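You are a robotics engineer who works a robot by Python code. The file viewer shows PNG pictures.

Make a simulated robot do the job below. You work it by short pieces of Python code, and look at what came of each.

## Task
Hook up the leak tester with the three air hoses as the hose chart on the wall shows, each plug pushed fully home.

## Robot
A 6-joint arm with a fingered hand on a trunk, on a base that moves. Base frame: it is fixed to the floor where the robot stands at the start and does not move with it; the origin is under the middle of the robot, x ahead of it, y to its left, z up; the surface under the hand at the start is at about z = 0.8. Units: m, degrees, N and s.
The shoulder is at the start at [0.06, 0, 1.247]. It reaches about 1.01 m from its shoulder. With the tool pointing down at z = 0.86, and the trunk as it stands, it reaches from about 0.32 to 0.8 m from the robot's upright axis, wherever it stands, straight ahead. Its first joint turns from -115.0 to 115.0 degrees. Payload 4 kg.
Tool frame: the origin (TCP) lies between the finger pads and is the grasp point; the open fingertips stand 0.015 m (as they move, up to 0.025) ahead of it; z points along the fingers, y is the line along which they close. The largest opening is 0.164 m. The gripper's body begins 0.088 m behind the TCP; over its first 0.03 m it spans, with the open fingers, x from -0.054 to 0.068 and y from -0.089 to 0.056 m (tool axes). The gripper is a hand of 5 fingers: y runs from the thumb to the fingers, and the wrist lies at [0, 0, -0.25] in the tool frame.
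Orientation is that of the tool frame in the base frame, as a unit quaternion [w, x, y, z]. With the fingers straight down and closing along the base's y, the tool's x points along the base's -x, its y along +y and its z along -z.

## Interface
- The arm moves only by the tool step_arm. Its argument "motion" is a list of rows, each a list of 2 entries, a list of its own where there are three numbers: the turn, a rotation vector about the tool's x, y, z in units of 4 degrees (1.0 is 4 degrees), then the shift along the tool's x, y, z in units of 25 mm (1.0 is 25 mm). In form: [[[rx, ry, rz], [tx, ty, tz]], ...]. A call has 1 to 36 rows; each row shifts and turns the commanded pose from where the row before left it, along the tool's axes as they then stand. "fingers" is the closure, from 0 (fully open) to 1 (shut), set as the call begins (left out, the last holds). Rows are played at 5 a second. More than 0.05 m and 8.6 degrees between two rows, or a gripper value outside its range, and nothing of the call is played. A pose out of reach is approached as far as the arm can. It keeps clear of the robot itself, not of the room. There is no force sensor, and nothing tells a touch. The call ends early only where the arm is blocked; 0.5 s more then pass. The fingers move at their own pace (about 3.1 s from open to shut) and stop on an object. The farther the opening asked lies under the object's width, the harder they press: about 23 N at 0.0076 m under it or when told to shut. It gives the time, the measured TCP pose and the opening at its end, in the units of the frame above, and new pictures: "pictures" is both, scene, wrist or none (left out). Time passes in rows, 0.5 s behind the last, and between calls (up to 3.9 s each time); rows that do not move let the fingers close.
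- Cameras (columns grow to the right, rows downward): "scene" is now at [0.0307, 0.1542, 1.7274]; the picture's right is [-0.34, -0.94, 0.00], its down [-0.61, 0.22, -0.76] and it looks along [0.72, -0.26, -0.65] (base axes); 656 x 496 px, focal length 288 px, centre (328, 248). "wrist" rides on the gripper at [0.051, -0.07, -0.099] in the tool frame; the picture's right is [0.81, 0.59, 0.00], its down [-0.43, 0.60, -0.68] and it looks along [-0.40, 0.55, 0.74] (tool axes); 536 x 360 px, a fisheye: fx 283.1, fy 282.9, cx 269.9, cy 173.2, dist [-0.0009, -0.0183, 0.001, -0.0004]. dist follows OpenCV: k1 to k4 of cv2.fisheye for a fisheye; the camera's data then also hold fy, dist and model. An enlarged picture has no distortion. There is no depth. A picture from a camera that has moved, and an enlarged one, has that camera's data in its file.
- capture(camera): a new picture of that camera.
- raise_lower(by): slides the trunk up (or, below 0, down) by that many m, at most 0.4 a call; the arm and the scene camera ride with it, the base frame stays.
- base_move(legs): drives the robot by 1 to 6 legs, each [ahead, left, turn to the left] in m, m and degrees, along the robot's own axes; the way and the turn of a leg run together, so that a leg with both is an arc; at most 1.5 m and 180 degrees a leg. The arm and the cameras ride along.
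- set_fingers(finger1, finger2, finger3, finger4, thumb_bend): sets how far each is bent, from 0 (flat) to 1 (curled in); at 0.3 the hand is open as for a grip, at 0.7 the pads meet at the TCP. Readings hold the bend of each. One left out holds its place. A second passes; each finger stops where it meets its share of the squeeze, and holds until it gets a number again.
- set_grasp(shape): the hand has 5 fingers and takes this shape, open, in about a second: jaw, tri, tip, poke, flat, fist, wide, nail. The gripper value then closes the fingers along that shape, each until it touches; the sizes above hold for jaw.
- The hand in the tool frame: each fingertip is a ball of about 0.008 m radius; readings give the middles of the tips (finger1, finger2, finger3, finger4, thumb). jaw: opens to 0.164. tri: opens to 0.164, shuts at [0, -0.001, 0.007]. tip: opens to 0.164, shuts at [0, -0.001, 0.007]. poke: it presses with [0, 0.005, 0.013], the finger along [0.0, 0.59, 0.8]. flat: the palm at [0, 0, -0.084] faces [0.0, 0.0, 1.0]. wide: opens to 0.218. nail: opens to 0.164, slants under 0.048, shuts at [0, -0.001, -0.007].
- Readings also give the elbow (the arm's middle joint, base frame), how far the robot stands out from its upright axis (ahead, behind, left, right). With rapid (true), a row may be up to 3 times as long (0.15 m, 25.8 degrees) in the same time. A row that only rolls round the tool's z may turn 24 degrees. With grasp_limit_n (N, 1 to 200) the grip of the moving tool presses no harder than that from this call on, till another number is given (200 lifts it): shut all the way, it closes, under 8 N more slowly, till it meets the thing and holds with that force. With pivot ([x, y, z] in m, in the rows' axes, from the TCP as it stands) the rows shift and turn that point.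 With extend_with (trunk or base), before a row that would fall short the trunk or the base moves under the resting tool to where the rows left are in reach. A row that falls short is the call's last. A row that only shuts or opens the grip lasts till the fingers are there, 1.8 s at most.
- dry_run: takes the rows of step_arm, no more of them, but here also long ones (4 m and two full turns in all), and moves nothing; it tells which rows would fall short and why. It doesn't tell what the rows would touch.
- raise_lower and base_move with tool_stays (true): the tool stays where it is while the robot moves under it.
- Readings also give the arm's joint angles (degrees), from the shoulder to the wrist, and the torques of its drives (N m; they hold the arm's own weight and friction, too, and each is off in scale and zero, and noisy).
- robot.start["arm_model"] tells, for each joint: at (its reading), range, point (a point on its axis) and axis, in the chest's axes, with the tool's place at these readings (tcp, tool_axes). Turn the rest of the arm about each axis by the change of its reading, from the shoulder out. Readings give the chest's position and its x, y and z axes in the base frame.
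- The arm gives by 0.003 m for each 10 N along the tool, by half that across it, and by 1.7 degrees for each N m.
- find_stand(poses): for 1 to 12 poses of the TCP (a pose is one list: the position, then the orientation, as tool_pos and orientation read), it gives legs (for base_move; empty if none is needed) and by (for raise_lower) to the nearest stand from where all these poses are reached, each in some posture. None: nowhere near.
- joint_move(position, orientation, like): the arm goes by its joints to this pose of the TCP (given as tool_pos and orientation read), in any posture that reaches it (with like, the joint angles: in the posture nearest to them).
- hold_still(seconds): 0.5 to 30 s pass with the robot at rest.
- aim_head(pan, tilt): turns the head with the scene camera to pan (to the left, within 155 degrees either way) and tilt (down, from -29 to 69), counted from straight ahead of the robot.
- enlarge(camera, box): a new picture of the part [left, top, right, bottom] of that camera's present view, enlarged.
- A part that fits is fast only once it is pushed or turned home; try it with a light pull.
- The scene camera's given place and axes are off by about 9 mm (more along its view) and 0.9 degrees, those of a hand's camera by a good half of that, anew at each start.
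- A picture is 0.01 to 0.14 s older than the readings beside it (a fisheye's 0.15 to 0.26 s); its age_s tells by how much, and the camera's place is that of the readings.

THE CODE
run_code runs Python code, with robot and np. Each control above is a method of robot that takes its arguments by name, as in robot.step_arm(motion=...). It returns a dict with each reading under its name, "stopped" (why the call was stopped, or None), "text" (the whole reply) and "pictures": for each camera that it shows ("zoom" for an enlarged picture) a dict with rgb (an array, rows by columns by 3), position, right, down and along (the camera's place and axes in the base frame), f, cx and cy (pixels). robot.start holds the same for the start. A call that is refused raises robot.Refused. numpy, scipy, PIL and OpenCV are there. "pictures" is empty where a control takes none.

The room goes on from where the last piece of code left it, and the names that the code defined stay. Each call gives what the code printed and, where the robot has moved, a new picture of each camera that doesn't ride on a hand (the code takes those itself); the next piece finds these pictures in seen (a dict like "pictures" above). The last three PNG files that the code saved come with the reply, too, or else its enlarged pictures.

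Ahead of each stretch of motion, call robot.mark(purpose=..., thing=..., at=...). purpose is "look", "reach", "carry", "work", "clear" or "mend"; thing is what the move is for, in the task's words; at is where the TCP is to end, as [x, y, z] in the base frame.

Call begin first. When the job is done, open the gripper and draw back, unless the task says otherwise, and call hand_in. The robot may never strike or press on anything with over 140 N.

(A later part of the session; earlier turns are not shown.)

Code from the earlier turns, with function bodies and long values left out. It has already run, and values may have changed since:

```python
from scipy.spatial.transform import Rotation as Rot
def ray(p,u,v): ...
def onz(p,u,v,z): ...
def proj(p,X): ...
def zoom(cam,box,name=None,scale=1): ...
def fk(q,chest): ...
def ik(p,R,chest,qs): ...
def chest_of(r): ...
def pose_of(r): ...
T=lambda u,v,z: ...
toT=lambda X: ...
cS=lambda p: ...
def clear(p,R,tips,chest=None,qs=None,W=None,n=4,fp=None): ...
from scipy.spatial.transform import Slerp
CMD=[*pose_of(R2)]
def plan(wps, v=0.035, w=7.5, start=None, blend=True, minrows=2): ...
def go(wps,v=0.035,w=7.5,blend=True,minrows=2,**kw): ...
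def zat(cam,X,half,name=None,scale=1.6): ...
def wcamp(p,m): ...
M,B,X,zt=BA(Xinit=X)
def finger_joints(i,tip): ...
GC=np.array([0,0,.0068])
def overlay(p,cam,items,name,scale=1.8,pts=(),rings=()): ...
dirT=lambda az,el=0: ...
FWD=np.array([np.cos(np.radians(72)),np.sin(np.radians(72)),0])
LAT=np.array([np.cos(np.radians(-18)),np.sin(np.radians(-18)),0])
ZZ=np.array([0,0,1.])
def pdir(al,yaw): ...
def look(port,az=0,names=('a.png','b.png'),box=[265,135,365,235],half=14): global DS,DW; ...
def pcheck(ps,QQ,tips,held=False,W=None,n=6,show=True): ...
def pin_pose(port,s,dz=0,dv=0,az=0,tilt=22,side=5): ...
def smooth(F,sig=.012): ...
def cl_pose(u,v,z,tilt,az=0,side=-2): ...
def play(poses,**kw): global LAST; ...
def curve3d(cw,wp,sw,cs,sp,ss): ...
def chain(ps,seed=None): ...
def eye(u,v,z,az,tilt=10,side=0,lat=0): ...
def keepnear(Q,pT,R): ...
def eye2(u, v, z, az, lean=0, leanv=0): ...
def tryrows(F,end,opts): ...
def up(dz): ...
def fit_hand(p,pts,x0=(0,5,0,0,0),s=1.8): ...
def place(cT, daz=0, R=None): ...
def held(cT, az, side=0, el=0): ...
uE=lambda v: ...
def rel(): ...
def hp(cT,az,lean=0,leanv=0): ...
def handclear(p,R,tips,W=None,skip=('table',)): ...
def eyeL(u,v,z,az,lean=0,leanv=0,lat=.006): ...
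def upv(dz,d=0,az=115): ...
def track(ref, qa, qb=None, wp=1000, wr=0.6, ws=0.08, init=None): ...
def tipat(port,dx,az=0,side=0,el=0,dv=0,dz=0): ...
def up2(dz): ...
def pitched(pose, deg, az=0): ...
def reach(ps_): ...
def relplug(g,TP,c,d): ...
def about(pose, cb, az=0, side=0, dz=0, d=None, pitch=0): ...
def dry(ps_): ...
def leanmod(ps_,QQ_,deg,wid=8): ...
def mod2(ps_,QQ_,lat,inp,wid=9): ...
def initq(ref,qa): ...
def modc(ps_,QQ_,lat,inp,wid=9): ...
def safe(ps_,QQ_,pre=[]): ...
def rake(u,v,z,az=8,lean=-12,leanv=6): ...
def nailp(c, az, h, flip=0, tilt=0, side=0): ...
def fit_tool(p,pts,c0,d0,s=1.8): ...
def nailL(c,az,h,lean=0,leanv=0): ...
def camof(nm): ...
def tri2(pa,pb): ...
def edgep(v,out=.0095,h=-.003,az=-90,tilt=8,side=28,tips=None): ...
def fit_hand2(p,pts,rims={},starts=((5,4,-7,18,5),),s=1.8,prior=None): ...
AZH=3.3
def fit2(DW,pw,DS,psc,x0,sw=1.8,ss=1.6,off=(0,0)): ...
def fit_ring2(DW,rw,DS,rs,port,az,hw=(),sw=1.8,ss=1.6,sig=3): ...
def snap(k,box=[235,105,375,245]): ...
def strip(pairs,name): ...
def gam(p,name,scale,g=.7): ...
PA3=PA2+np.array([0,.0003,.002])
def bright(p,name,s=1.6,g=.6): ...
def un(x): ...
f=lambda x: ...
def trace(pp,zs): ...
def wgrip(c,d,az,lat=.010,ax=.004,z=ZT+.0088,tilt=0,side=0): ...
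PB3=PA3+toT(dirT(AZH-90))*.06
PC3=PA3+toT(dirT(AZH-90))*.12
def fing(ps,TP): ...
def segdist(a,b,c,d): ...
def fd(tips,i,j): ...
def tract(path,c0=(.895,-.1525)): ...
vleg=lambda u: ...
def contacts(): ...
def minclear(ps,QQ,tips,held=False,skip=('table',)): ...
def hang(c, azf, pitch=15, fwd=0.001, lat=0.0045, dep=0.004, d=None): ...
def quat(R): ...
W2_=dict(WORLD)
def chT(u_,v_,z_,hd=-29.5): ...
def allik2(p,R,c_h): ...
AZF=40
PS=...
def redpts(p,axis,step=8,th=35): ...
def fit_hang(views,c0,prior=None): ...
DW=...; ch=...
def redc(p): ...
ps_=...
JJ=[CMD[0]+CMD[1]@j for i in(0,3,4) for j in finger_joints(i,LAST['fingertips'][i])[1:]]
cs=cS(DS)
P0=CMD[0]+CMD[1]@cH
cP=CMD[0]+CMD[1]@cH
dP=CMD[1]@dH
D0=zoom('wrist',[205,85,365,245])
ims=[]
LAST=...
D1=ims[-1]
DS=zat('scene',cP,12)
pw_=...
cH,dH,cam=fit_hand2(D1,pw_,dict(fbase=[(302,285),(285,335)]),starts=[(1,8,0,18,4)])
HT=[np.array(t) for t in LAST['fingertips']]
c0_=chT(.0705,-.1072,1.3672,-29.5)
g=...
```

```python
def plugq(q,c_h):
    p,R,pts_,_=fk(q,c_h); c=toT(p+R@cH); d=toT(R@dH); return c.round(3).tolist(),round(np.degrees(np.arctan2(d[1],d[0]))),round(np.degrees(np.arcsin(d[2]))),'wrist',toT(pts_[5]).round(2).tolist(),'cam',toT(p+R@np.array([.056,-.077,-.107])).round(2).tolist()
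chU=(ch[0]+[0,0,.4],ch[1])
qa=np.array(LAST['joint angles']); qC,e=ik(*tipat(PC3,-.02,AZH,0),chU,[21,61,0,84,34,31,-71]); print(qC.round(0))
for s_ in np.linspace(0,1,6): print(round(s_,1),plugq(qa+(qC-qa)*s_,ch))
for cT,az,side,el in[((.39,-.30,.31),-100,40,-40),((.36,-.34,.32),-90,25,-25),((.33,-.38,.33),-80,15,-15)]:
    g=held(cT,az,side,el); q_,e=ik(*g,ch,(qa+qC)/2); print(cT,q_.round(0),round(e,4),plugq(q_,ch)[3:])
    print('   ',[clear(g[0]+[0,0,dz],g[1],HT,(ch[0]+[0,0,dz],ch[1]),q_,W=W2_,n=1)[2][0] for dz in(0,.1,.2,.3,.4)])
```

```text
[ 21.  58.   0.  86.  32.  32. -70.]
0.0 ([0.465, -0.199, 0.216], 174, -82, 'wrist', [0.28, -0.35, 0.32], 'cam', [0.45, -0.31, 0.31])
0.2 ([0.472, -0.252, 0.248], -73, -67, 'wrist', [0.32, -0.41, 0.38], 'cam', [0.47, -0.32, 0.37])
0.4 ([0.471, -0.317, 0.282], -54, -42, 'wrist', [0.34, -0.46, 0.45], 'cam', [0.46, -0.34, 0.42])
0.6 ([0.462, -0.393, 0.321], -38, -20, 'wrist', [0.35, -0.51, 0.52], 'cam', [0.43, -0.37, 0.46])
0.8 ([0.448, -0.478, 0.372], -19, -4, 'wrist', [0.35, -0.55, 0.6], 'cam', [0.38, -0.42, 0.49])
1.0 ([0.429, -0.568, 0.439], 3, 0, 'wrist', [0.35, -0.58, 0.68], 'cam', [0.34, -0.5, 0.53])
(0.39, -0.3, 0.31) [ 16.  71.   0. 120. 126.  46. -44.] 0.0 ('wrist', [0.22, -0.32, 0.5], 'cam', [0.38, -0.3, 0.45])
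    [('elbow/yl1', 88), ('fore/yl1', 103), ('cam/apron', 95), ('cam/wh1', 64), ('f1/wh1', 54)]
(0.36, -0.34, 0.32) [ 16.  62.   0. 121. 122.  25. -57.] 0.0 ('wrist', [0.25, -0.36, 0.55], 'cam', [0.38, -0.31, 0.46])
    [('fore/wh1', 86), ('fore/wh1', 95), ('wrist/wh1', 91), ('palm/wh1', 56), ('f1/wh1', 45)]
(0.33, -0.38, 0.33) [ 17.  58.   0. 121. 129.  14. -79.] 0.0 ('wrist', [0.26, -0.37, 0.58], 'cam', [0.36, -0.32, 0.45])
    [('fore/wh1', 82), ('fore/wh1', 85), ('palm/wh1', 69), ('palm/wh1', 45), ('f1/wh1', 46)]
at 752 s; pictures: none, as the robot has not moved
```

```python
def slR(A,B,s): return Slerp([0,1],Rot.from_matrix([A,B]))(s).as_matrix()
gM=held((.305,-.425,.385),-52,10,-14)
qM,e=ik(*gM,ch,[20,62,0,110,80,25,-60]); print(qM.round(0),e)
Rm=slR(CMD[1],gM[1],.4); w1=(T(.405,-.27,.275)-Rm@cH,Rm)
ref1=plan([w1,gM],v=.016,w=5.5); QQ=chain(ref1); ok=pcheck(ref1,QQ,HT,held=True,W=W2_,n=5); print(QQ[::3].round(0))
print([plugq(q,ch)[:3] for q in QQ[::4]])
print([clear(gM[0]+[0,0,dz],gM[1],HT,(ch[0]+[0,0,dz],ch[1]),qM,W=W2_,n=1)[2][0] for dz in np.linspace(0,.4,9)])
gU=(gM[0]+[0,0,.4],gM[1])
ref2=plan([held((.305,-.52,.825),-28,0,-6),held((.36,-.574,.842),-3,0,0),tipat(PC3,-.025,AZH,0)],v=.016,w=5,start=gU)
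qs=qM; 
for p_ in ref2[::2]+[ref2[-1]]:
    qs,e,cl=clear(*p_,HT,chU,qs,W=W2_,n=2); print(qs.round(0),round(e,4),cl)
```

```text
[ 22.  50.   0. 118.  50.  13. -35.] 8.462134829088273e-06
24 rows [('fore/wh1', (37, 9)), ('fore/wh2', (37, 9)), ('palm/bin', (55, 23)), ('elbow/yl1', (64, 8)), ('elbow/yl2', (64, 8))]
qmin [ 11.  50.   0.  84.  47.  13. -35.] qmax [ 22.  98.   0. 118.  90.  65.  23.]
[[0.453, -0.199, 0.223], [0.432, -0.224, 0.243], [0.409, -0.252, 0.264], [0.386, -0.282, 0.286], [0.365, -0.316, 0.31], [0.344, -0.351, 0.334], [0.324, -0.385, 0.358], [0.303, -0.419, 0.381]]
every row is in reach
[[ 11.  98.   0.  84.  90.  65.  23.]
 [ 13.  91.   0.  89.  81.  57.  17.]
 [ 14.  83.   0.  94.  73.  50.  10.]
 [ 15.  76.   0.  99.  65.  42.   4.]
 [ 17.  69.   0. 104.  58.  36.  -1.]
 [ 18.  63.   0. 108.  52.  29.  -7.]
 [ 20.  57.   0. 112.  48.  22. -15.]
 [ 22.  52.   0. 116.  48.  15. -28.]]
[([0.463, -0.203, 0.219], -177, -81), ([0.435, -0.236, 0.247], -109, -72), ([0.404, -0.271, 0.276], -88, -57), ([0.376, -0.315, 0.307], -77, -44), ([0.348, -0.359, 0.339], -67, -31), ([0.319, -0.403, 0.37], -57, -20)]
[('palm/bin', 55), ('f3/bin', 62), ('wrist/wh1', 56), ('palm/wh1', 49), ('palm/wh1', 29), ('f2/wh1', 26), ('f2/wh1', 35), ('f1/wh1', 48), ('f1/yl2', 62)]
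[ 23.  50.   0. 117.  49.  13. -34.] 0.0 [('f1/yl2', 63), ('f1/yl1', 63)]
[ 23.  49.   0. 116.  42.  13. -36.] 0.0 [('f1/wh2', 59), ('f3/wh2', 67)]
[ 25.  48.   0. 113.  37.  13. -39.] 0.0 [('f1/wh2', 57), ('f3/wh2', 68)]
[ 26.  48.   0. 111.  33.  14. -45.] 0.0 [('f1/wh2', 60), ('f2/wh2', 73)]
[ 26.  49.   0. 107.  35.  17. -56.] 0.0 [('f1/wh2', 55), ('f2/wh2', 70)]
[ 27.  51.   0. 101.  37.  22. -66.] 0.0 [('f1/wh2', 45), ('f3/wh2', 66)]
[ 27.  53.   0.  94.  37.  28. -74.] 0.0 [('f1/wh2', 41), ('f3/wh2', 66)]
[ 24.  55.   0.  90.  35.  30. -72.] 0.0 [('f1/wh2', 22), ('f3/wh2', 55)]
[ 22.  57.   0.  87.  33.  32. -71.] 0.0 [('f1/wh2', 15), ('f1/plugB', 37)]
[ 22.  57.   0.  86.  33.  32. -70.] 0.0 [('f1/wh2', 15), ('f1/plugB', 33)]
at 752 s; pictures: scene
```

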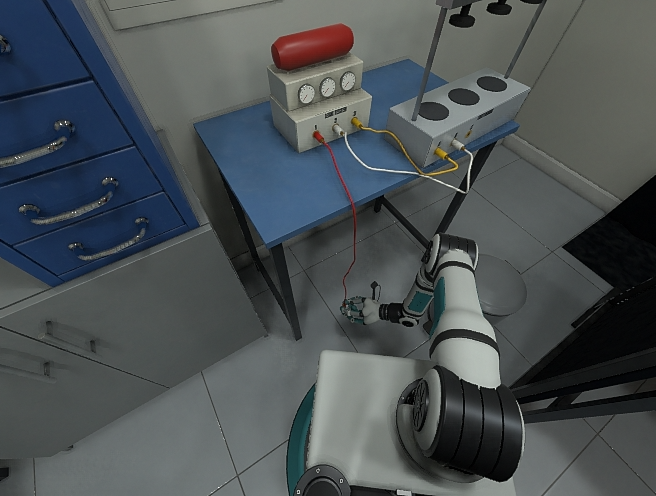

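```python
PS2=robot.capture(camera='scene')['pictures']['scene']
Z2=zoom('scene',[395,130,495,205]); gam(Z2,'b.png',1.6,.8)
def tri(*vs):
    A=np.zeros((3,3));b=np.zeros(3)
    for cam,px in vs:
        o,d=ray(cam,*px); d=d/np.linalg.norm(d); Mx=np.eye(3)-np.outer(d,d); A+=Mx; b+=Mx@o
    return toT(np.linalg.solve(A,b)).round(3)
print(toT(PS['position']),toT(PS2['position']))
print('white low',tri((cS(PS),(446,228)),(cS(PS2),(466,192))))
print('white top bend',tri((cS(PS),(451,196)),(cS(PS2),(473,155))))
print('yellow apex',tri((cS(PS),(438,207)),(cS(PS2),(457,165))))
```

```text
[0.1296 0.1001 1.4259] [0.1303 0.1006 1.2845]
white low [ 0.374 -0.456  0.787]
white top bend [ 0.429 -0.506  0.84 ]
yellow apex [ 0.414 -0.435  0.85 ]
at 752 s; pictures: b.png
```

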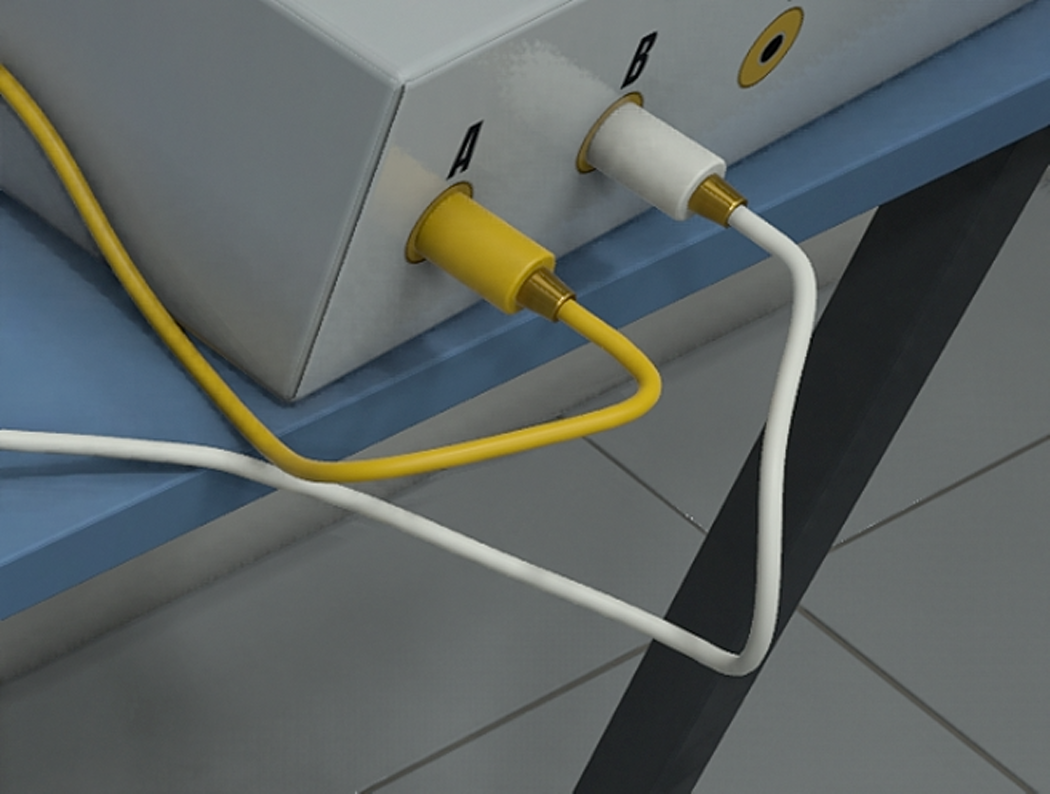

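```python
W2_['wh1']=('cap',np.array([.48,-.36,.805]),np.array([.374,-.458,.775]),.015); W2_['wh2']=('cap',np.array([.374,-.458,.775]),np.array([.425,-.506,.835]),.012)
gM=held((.305,-.41,.38),-55,10,-16)
qM,e=ik(*gM,ch,[20,62,0,110,50,15,-40]); print(qM.round(0),e)
Rm=slR(CMD[1],gM[1],.4); w1=(T(.40,-.265,.272)-Rm@cH,Rm)
ref1=plan([w1,gM],v=.015,w=5.0); QQ=chain(ref1); ok=pcheck(ref1,QQ,HT,held=True,W=W2_,n=4,show=False)
mn=[clear(gM[0]+[0,0,dz],gM[1],HT,(ch[0]+[0,0,dz],ch[1]),qM,W=W2_,n=1)[2][0] for dz in np.linspace(0,.4,9)]; print(mn)
if ok and min(m[1] for m in mn)>25:
    robot.mark(purpose='carry',thing='red hose, free plug: to test head port C',at=tipat(PC3,-.004,AZH,0)[0].tolist())
    r=play(ref1); print(r['bend'],(np.array(r['fingertips'])*1000).round(1)[[0,2,3,4]].tolist())
    D1=zoom('wrist',[205,85,365,245]); overlay(D1,wcamp(D1,M['wrist']),[(cH,dH)],'a.png')
    PS=robot.capture(camera='scene')['pictures']['scene']; gam(PS,'s.png',2,.8)
```

```text
[ 21.  51.   0. 119.  49.  13. -29.] 8.738171201067484e-07
25 rows [('fore/wh1', (43, 11)), ('fore/wh2', (46, 11)), ('elbow/yl1', (66, 9)), ('elbow/yl2', (66, 9))]
qmin [ 11.  51.   0.  84.  47.  13. -29.] qmax [ 21.  99.   0. 119.  90.  65.  23.]
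every row is in reach
[('palm/bin', 69), ('fore/wh1', 73), ('fore/wh1', 68), ('wrist/wh1', 62), ('wrist/wh1', 55), ('palm/wh1', 37), ('f2/wh1', 34), ('f2/wh1', 42), ('f1/wh1', 56)]
t 757.4 stop None T [ 0.2959 -0.4131  0.3827] err(mm,T) [ 0.4  1.8 -1.6] rot [ 0.1 -0.2  0. ] w 0.0259 q [21.1, 50.7, 0.0, 118.7, 50.2, 12.8, -30.8] tau [1.29, -20.98, 2.06, -3.71, 0.25, 0.25, -0.3]
[0.63, 1.0, 0.7, 0.7, 0.88] [[20.9, -6.8, 8.5], [-3.0, 8.8, 5.3], [-6.7, -3.6, 4.4], [-0.4, 16.2, -18.1]]
at 758 s; pictures: scene, a.png, s.png
```

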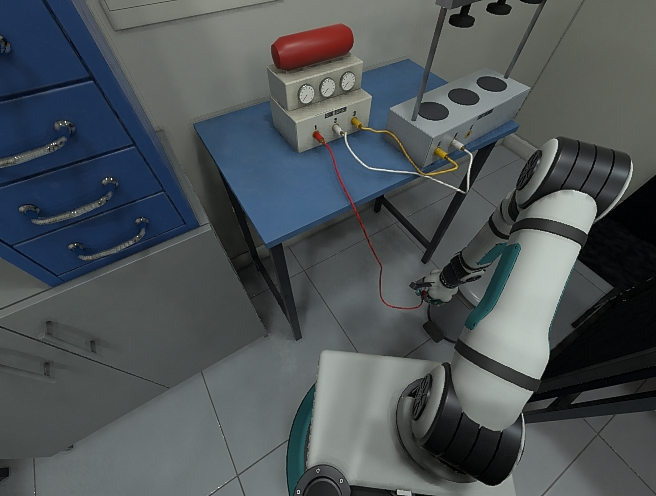

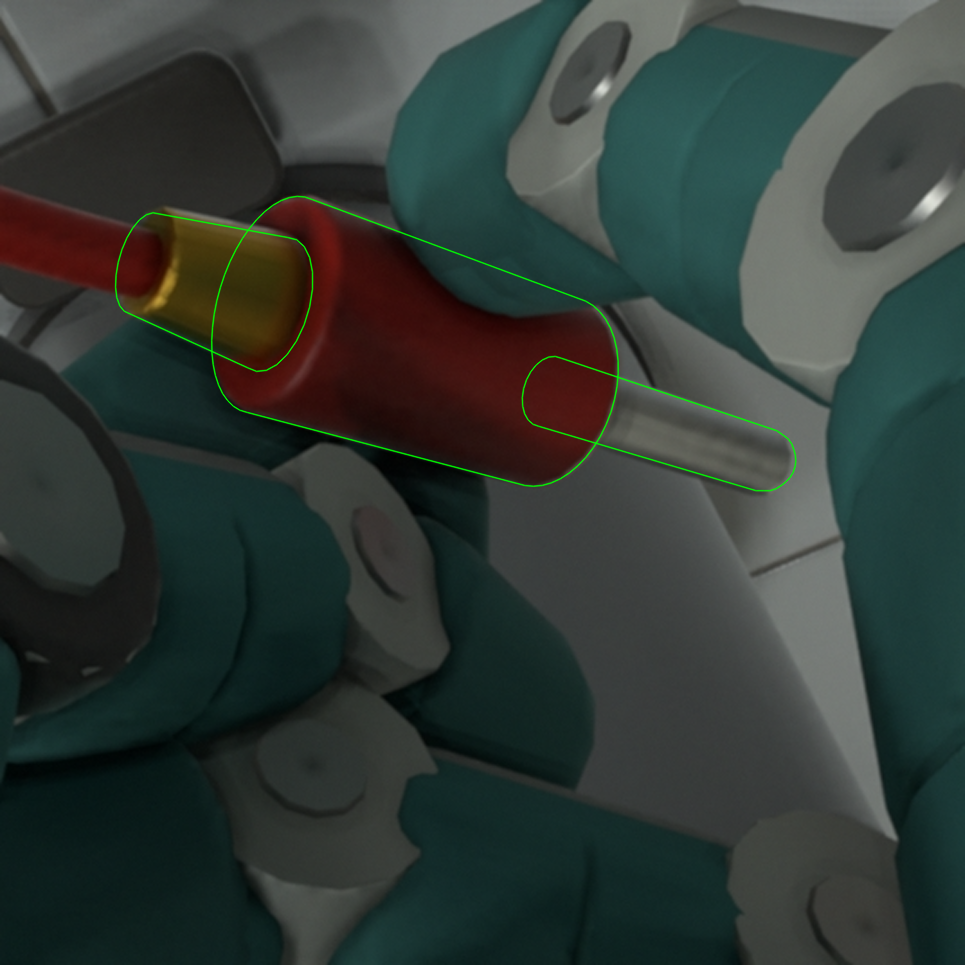

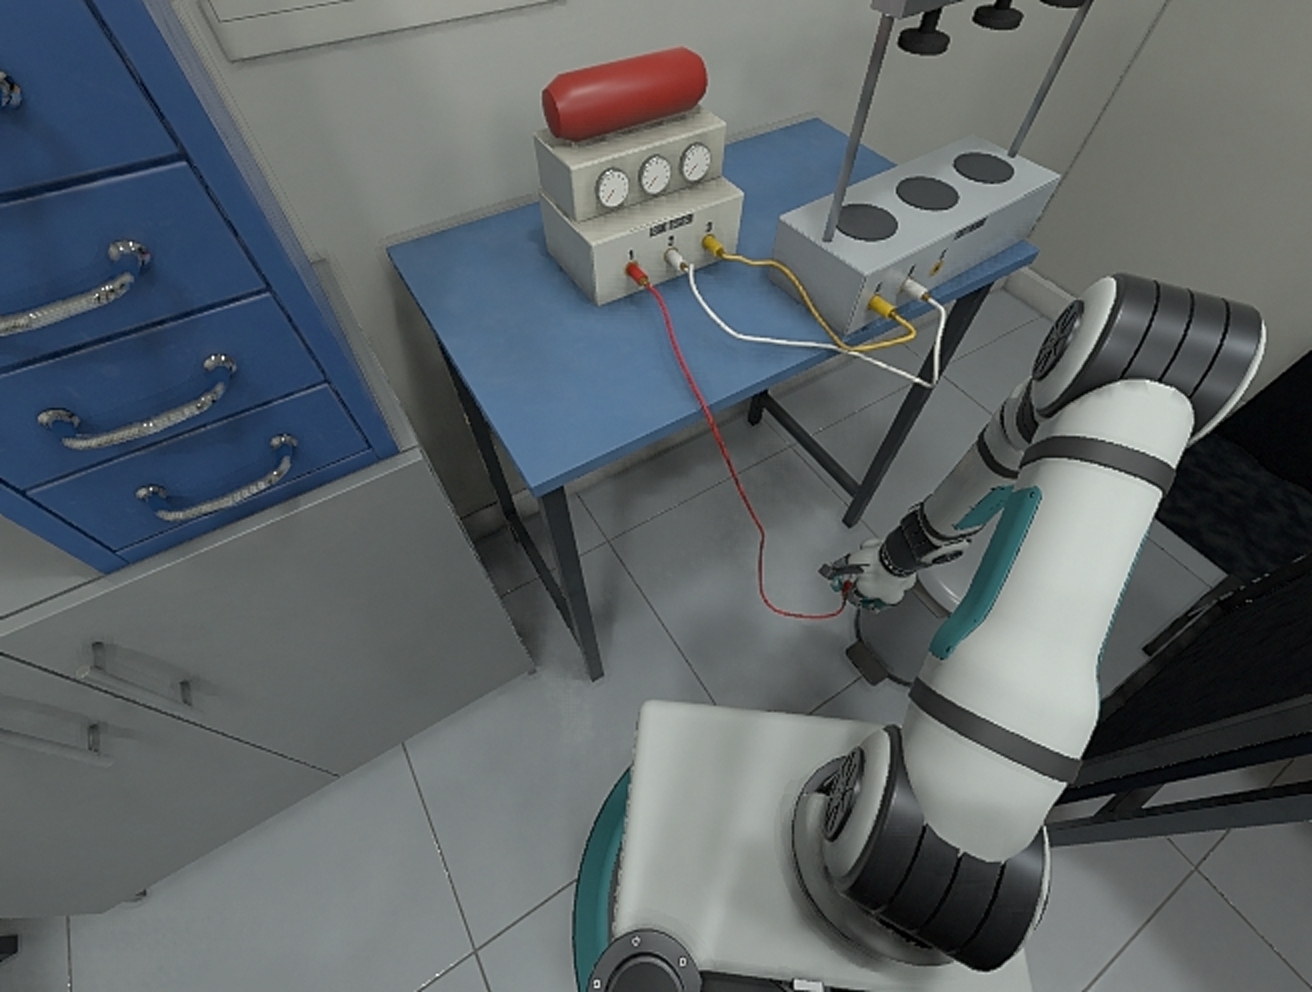

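```python
print('C from Z2',toT(onz(cS(Z2),771.5/1.6,47/1.6,.8387)).round(4),PC3)
r=robot.raise_lower(by=.4); LAST=r; print(r['stopped'],r['time'],toT(r['chest position']),r['bend'])
CMD[:]=pose_of(LAST); ch=chest_of(LAST); print(toT(CMD[0]),LAST['joint angles'])
D1=zoom('wrist',[205,85,365,245]); overlay(D1,wcamp(D1,M['wrist']),[(cH,dH)],'a.png')
DS=zat('scene',T(*PB3),22); rings=[(T(*P_),dirT(AZH),r_) for P_ in(PA3,PB3,PC3) for r_ in(.011,.0037)]
overlay(DS,cS(DS),[],'b.png',scale=1.6,rings=rings)
PS=robot.capture(camera='scene')['pictures']['scene']; gam(PS,'s.png',2,.8)
```

```text
C from Z2 [ 0.4944 -0.5647  0.8387] [ 0.4921 -0.5644  0.8387]
None 762.9 [-0.0037 -0.0393  1.2256] [0.63, 1.0, 0.7, 0.7, 0.88]
[ 0.2965 -0.4148  0.7827] [21.2, 50.7, 0.0, 118.8, 50.5, 12.7, -31.1]
at 763 s; pictures: scene, a.png, b.png, s.png
```

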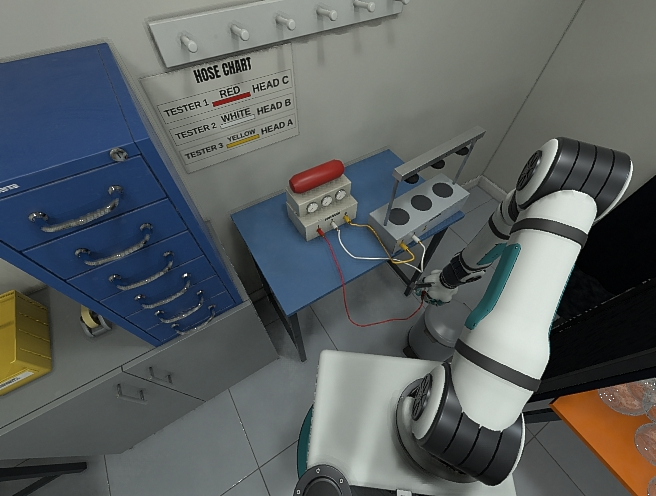

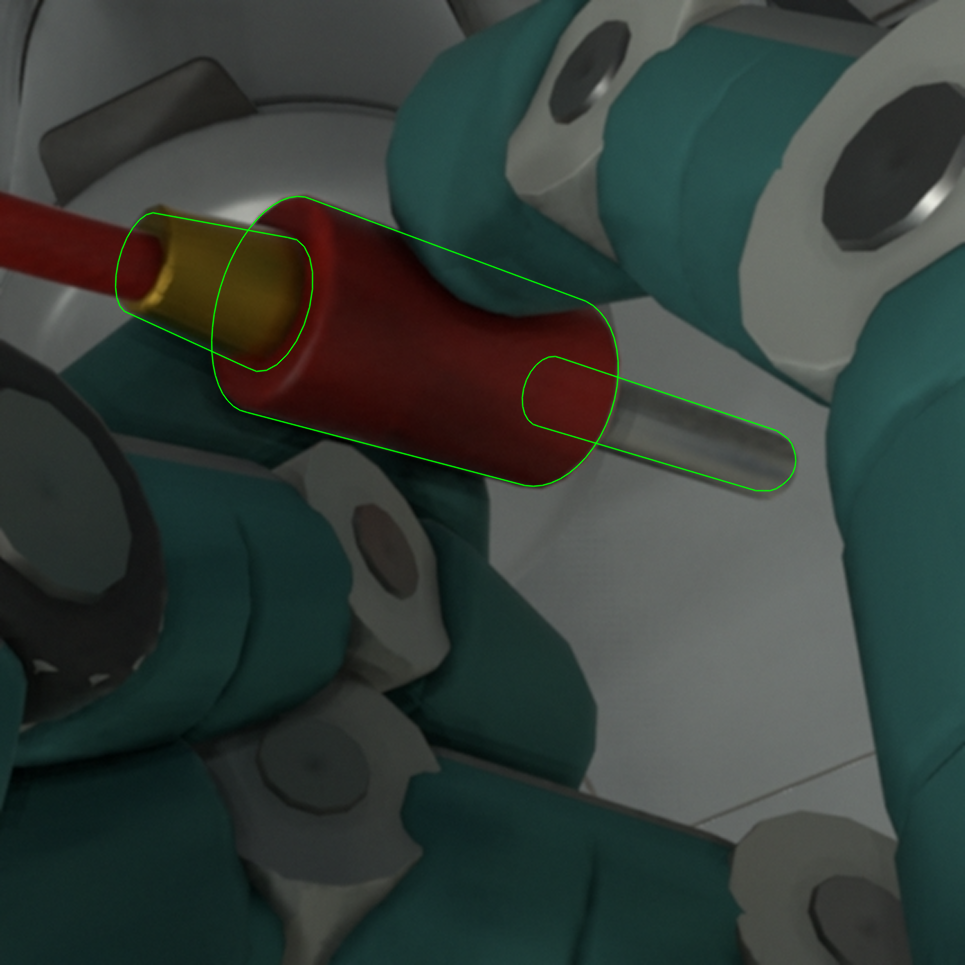

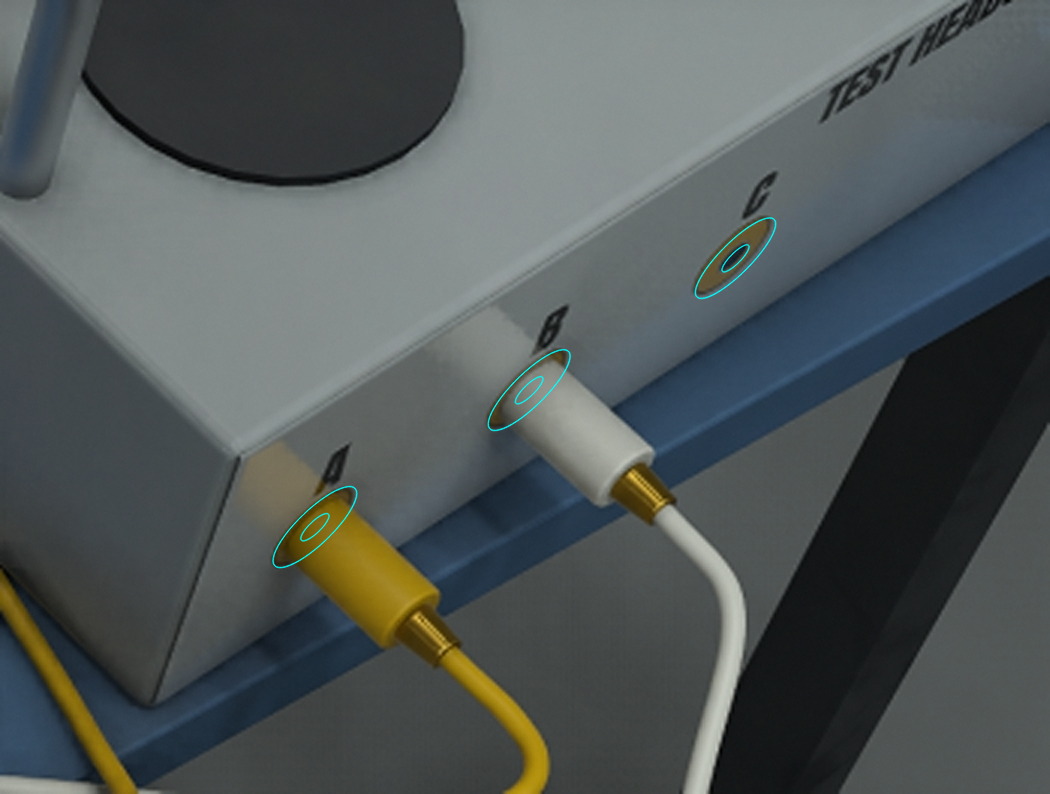

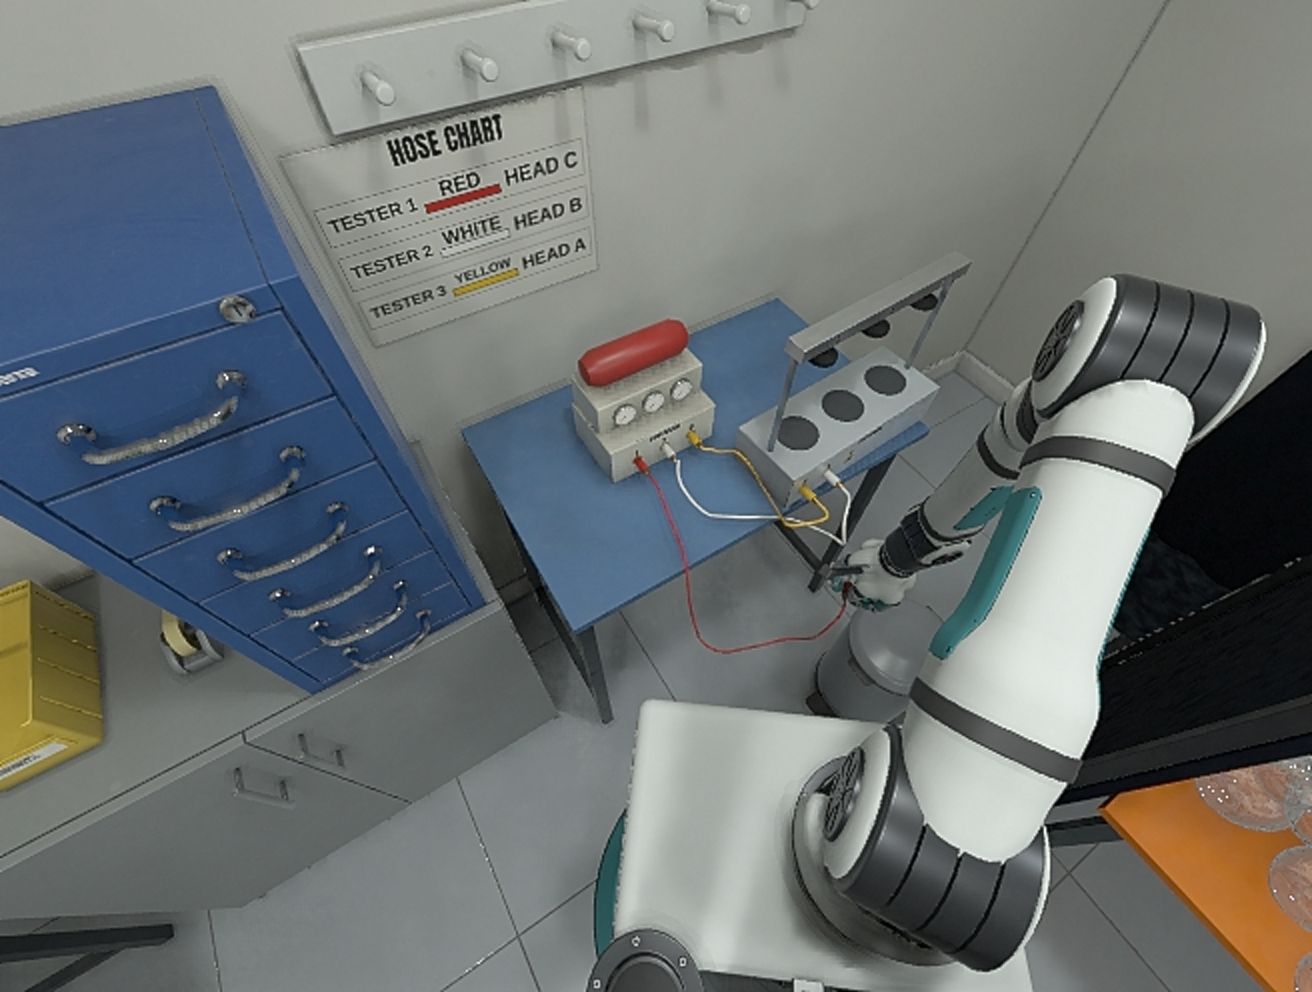

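```python
pre=tipat(PC3,-.010,AZH,0)
ref2=plan([held((.315,-.515,.822),-30,0,-7),held((.372,-.572,.840),-2,0,0),pre],v=.015,w=5); QQ=chain(ref2); ok=pcheck(ref2,QQ,HT,held=True,W=W2_,n=6,show=False)
if ok:
    r=play(ref2+[ref2[-1]]); print(r['bend'],(np.array(r['fingertips'])*1000).round(1)[[0,2,3,4]].tolist())
    look(PC3,AZH,box=[225,95,385,255],half=14)
```

```text
21 rows [('plug/head', (12, 20)), ('f1/wh2', (19, 19)), ('plug/wh1', (23, 2)), ('f1/plugB', (24, 20)), ('plug/table', (36, 20)), ('f1/yl1', (59, 0))]
qmin [ 20.  48.   0.  85.  27.  13. -73.] qmax [ 26.  58.   0. 118.  48.  32. -29.]
every row is in reach
t 767.5 stop None T [ 0.4373 -0.5775  0.8447] err(mm,T) [ 0.6 -0.1  0.5] rot [-0.1  0.1 -0. ] w 0.0255 q [20.4, 57.8, 0.0, 85.2, 32.0, 31.9, -68.5] tau [1.33, -27.05, 1.96, -7.91, 0.46, 0.05, -0.29]
[0.63, 1.0, 0.7, 0.7, 0.85] [[20.9, -6.8, 8.5], [-3.0, 8.8, 5.3], [-6.7, -3.6, 4.4], [-0.4, 16.1, -17.7]]
at 768 s; pictures: scene, a.png, b.png
```

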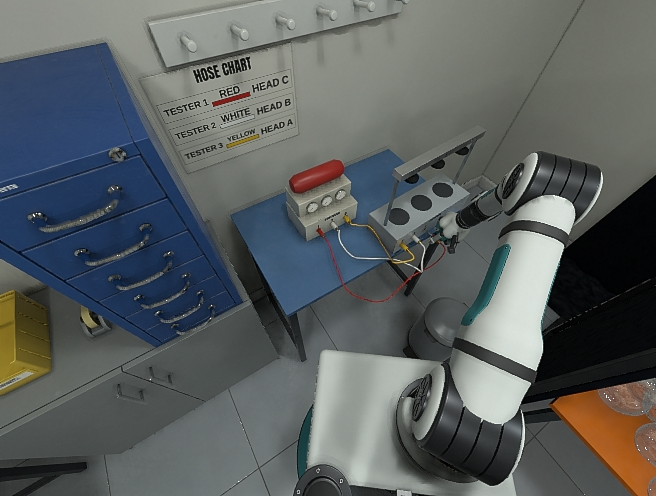

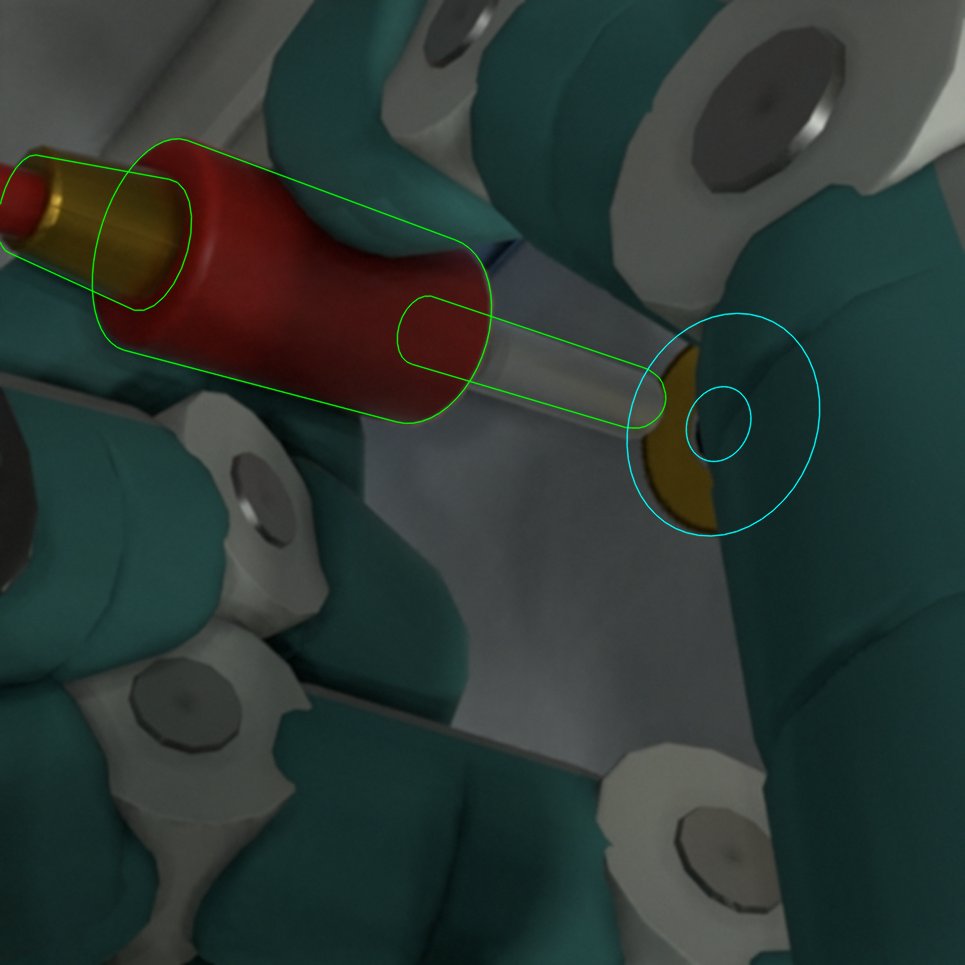

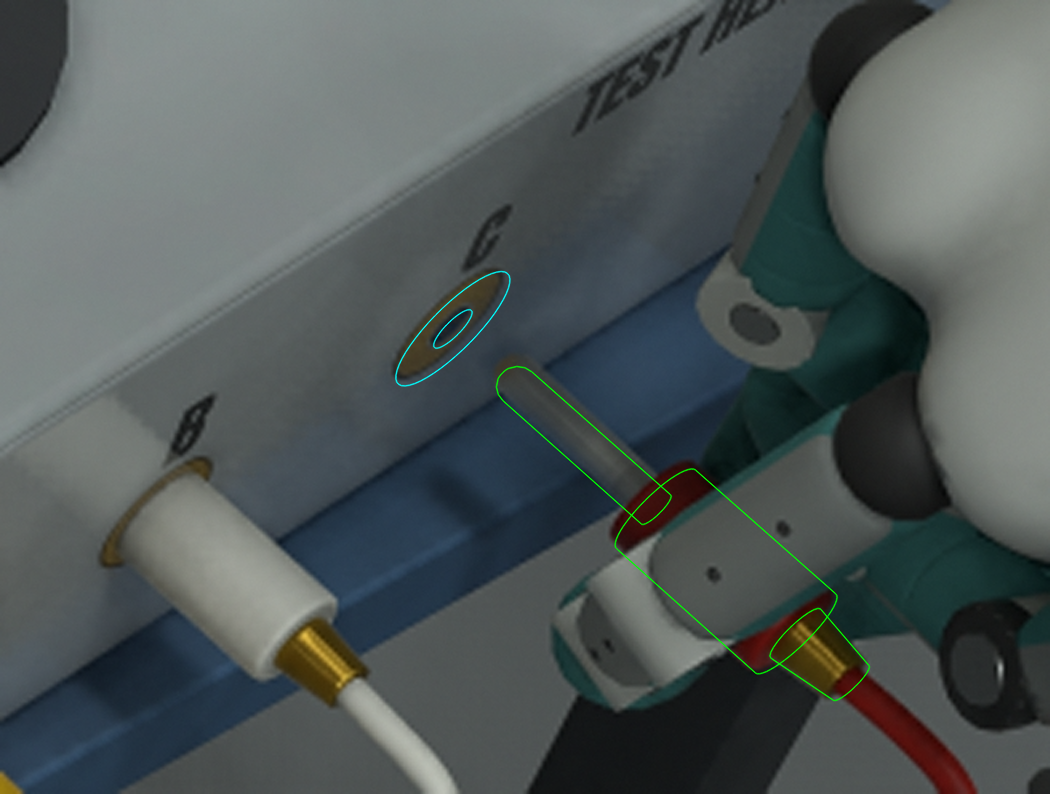

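```python
DS=zat('scene',T(*PC3)-dirT(AZH)*.022,9); gam(DS,'b.png',1.6,.6); gam(DW,'a.png',1.8,.6)
```

```text
at 768 s; pictures: b.png, a.png
```

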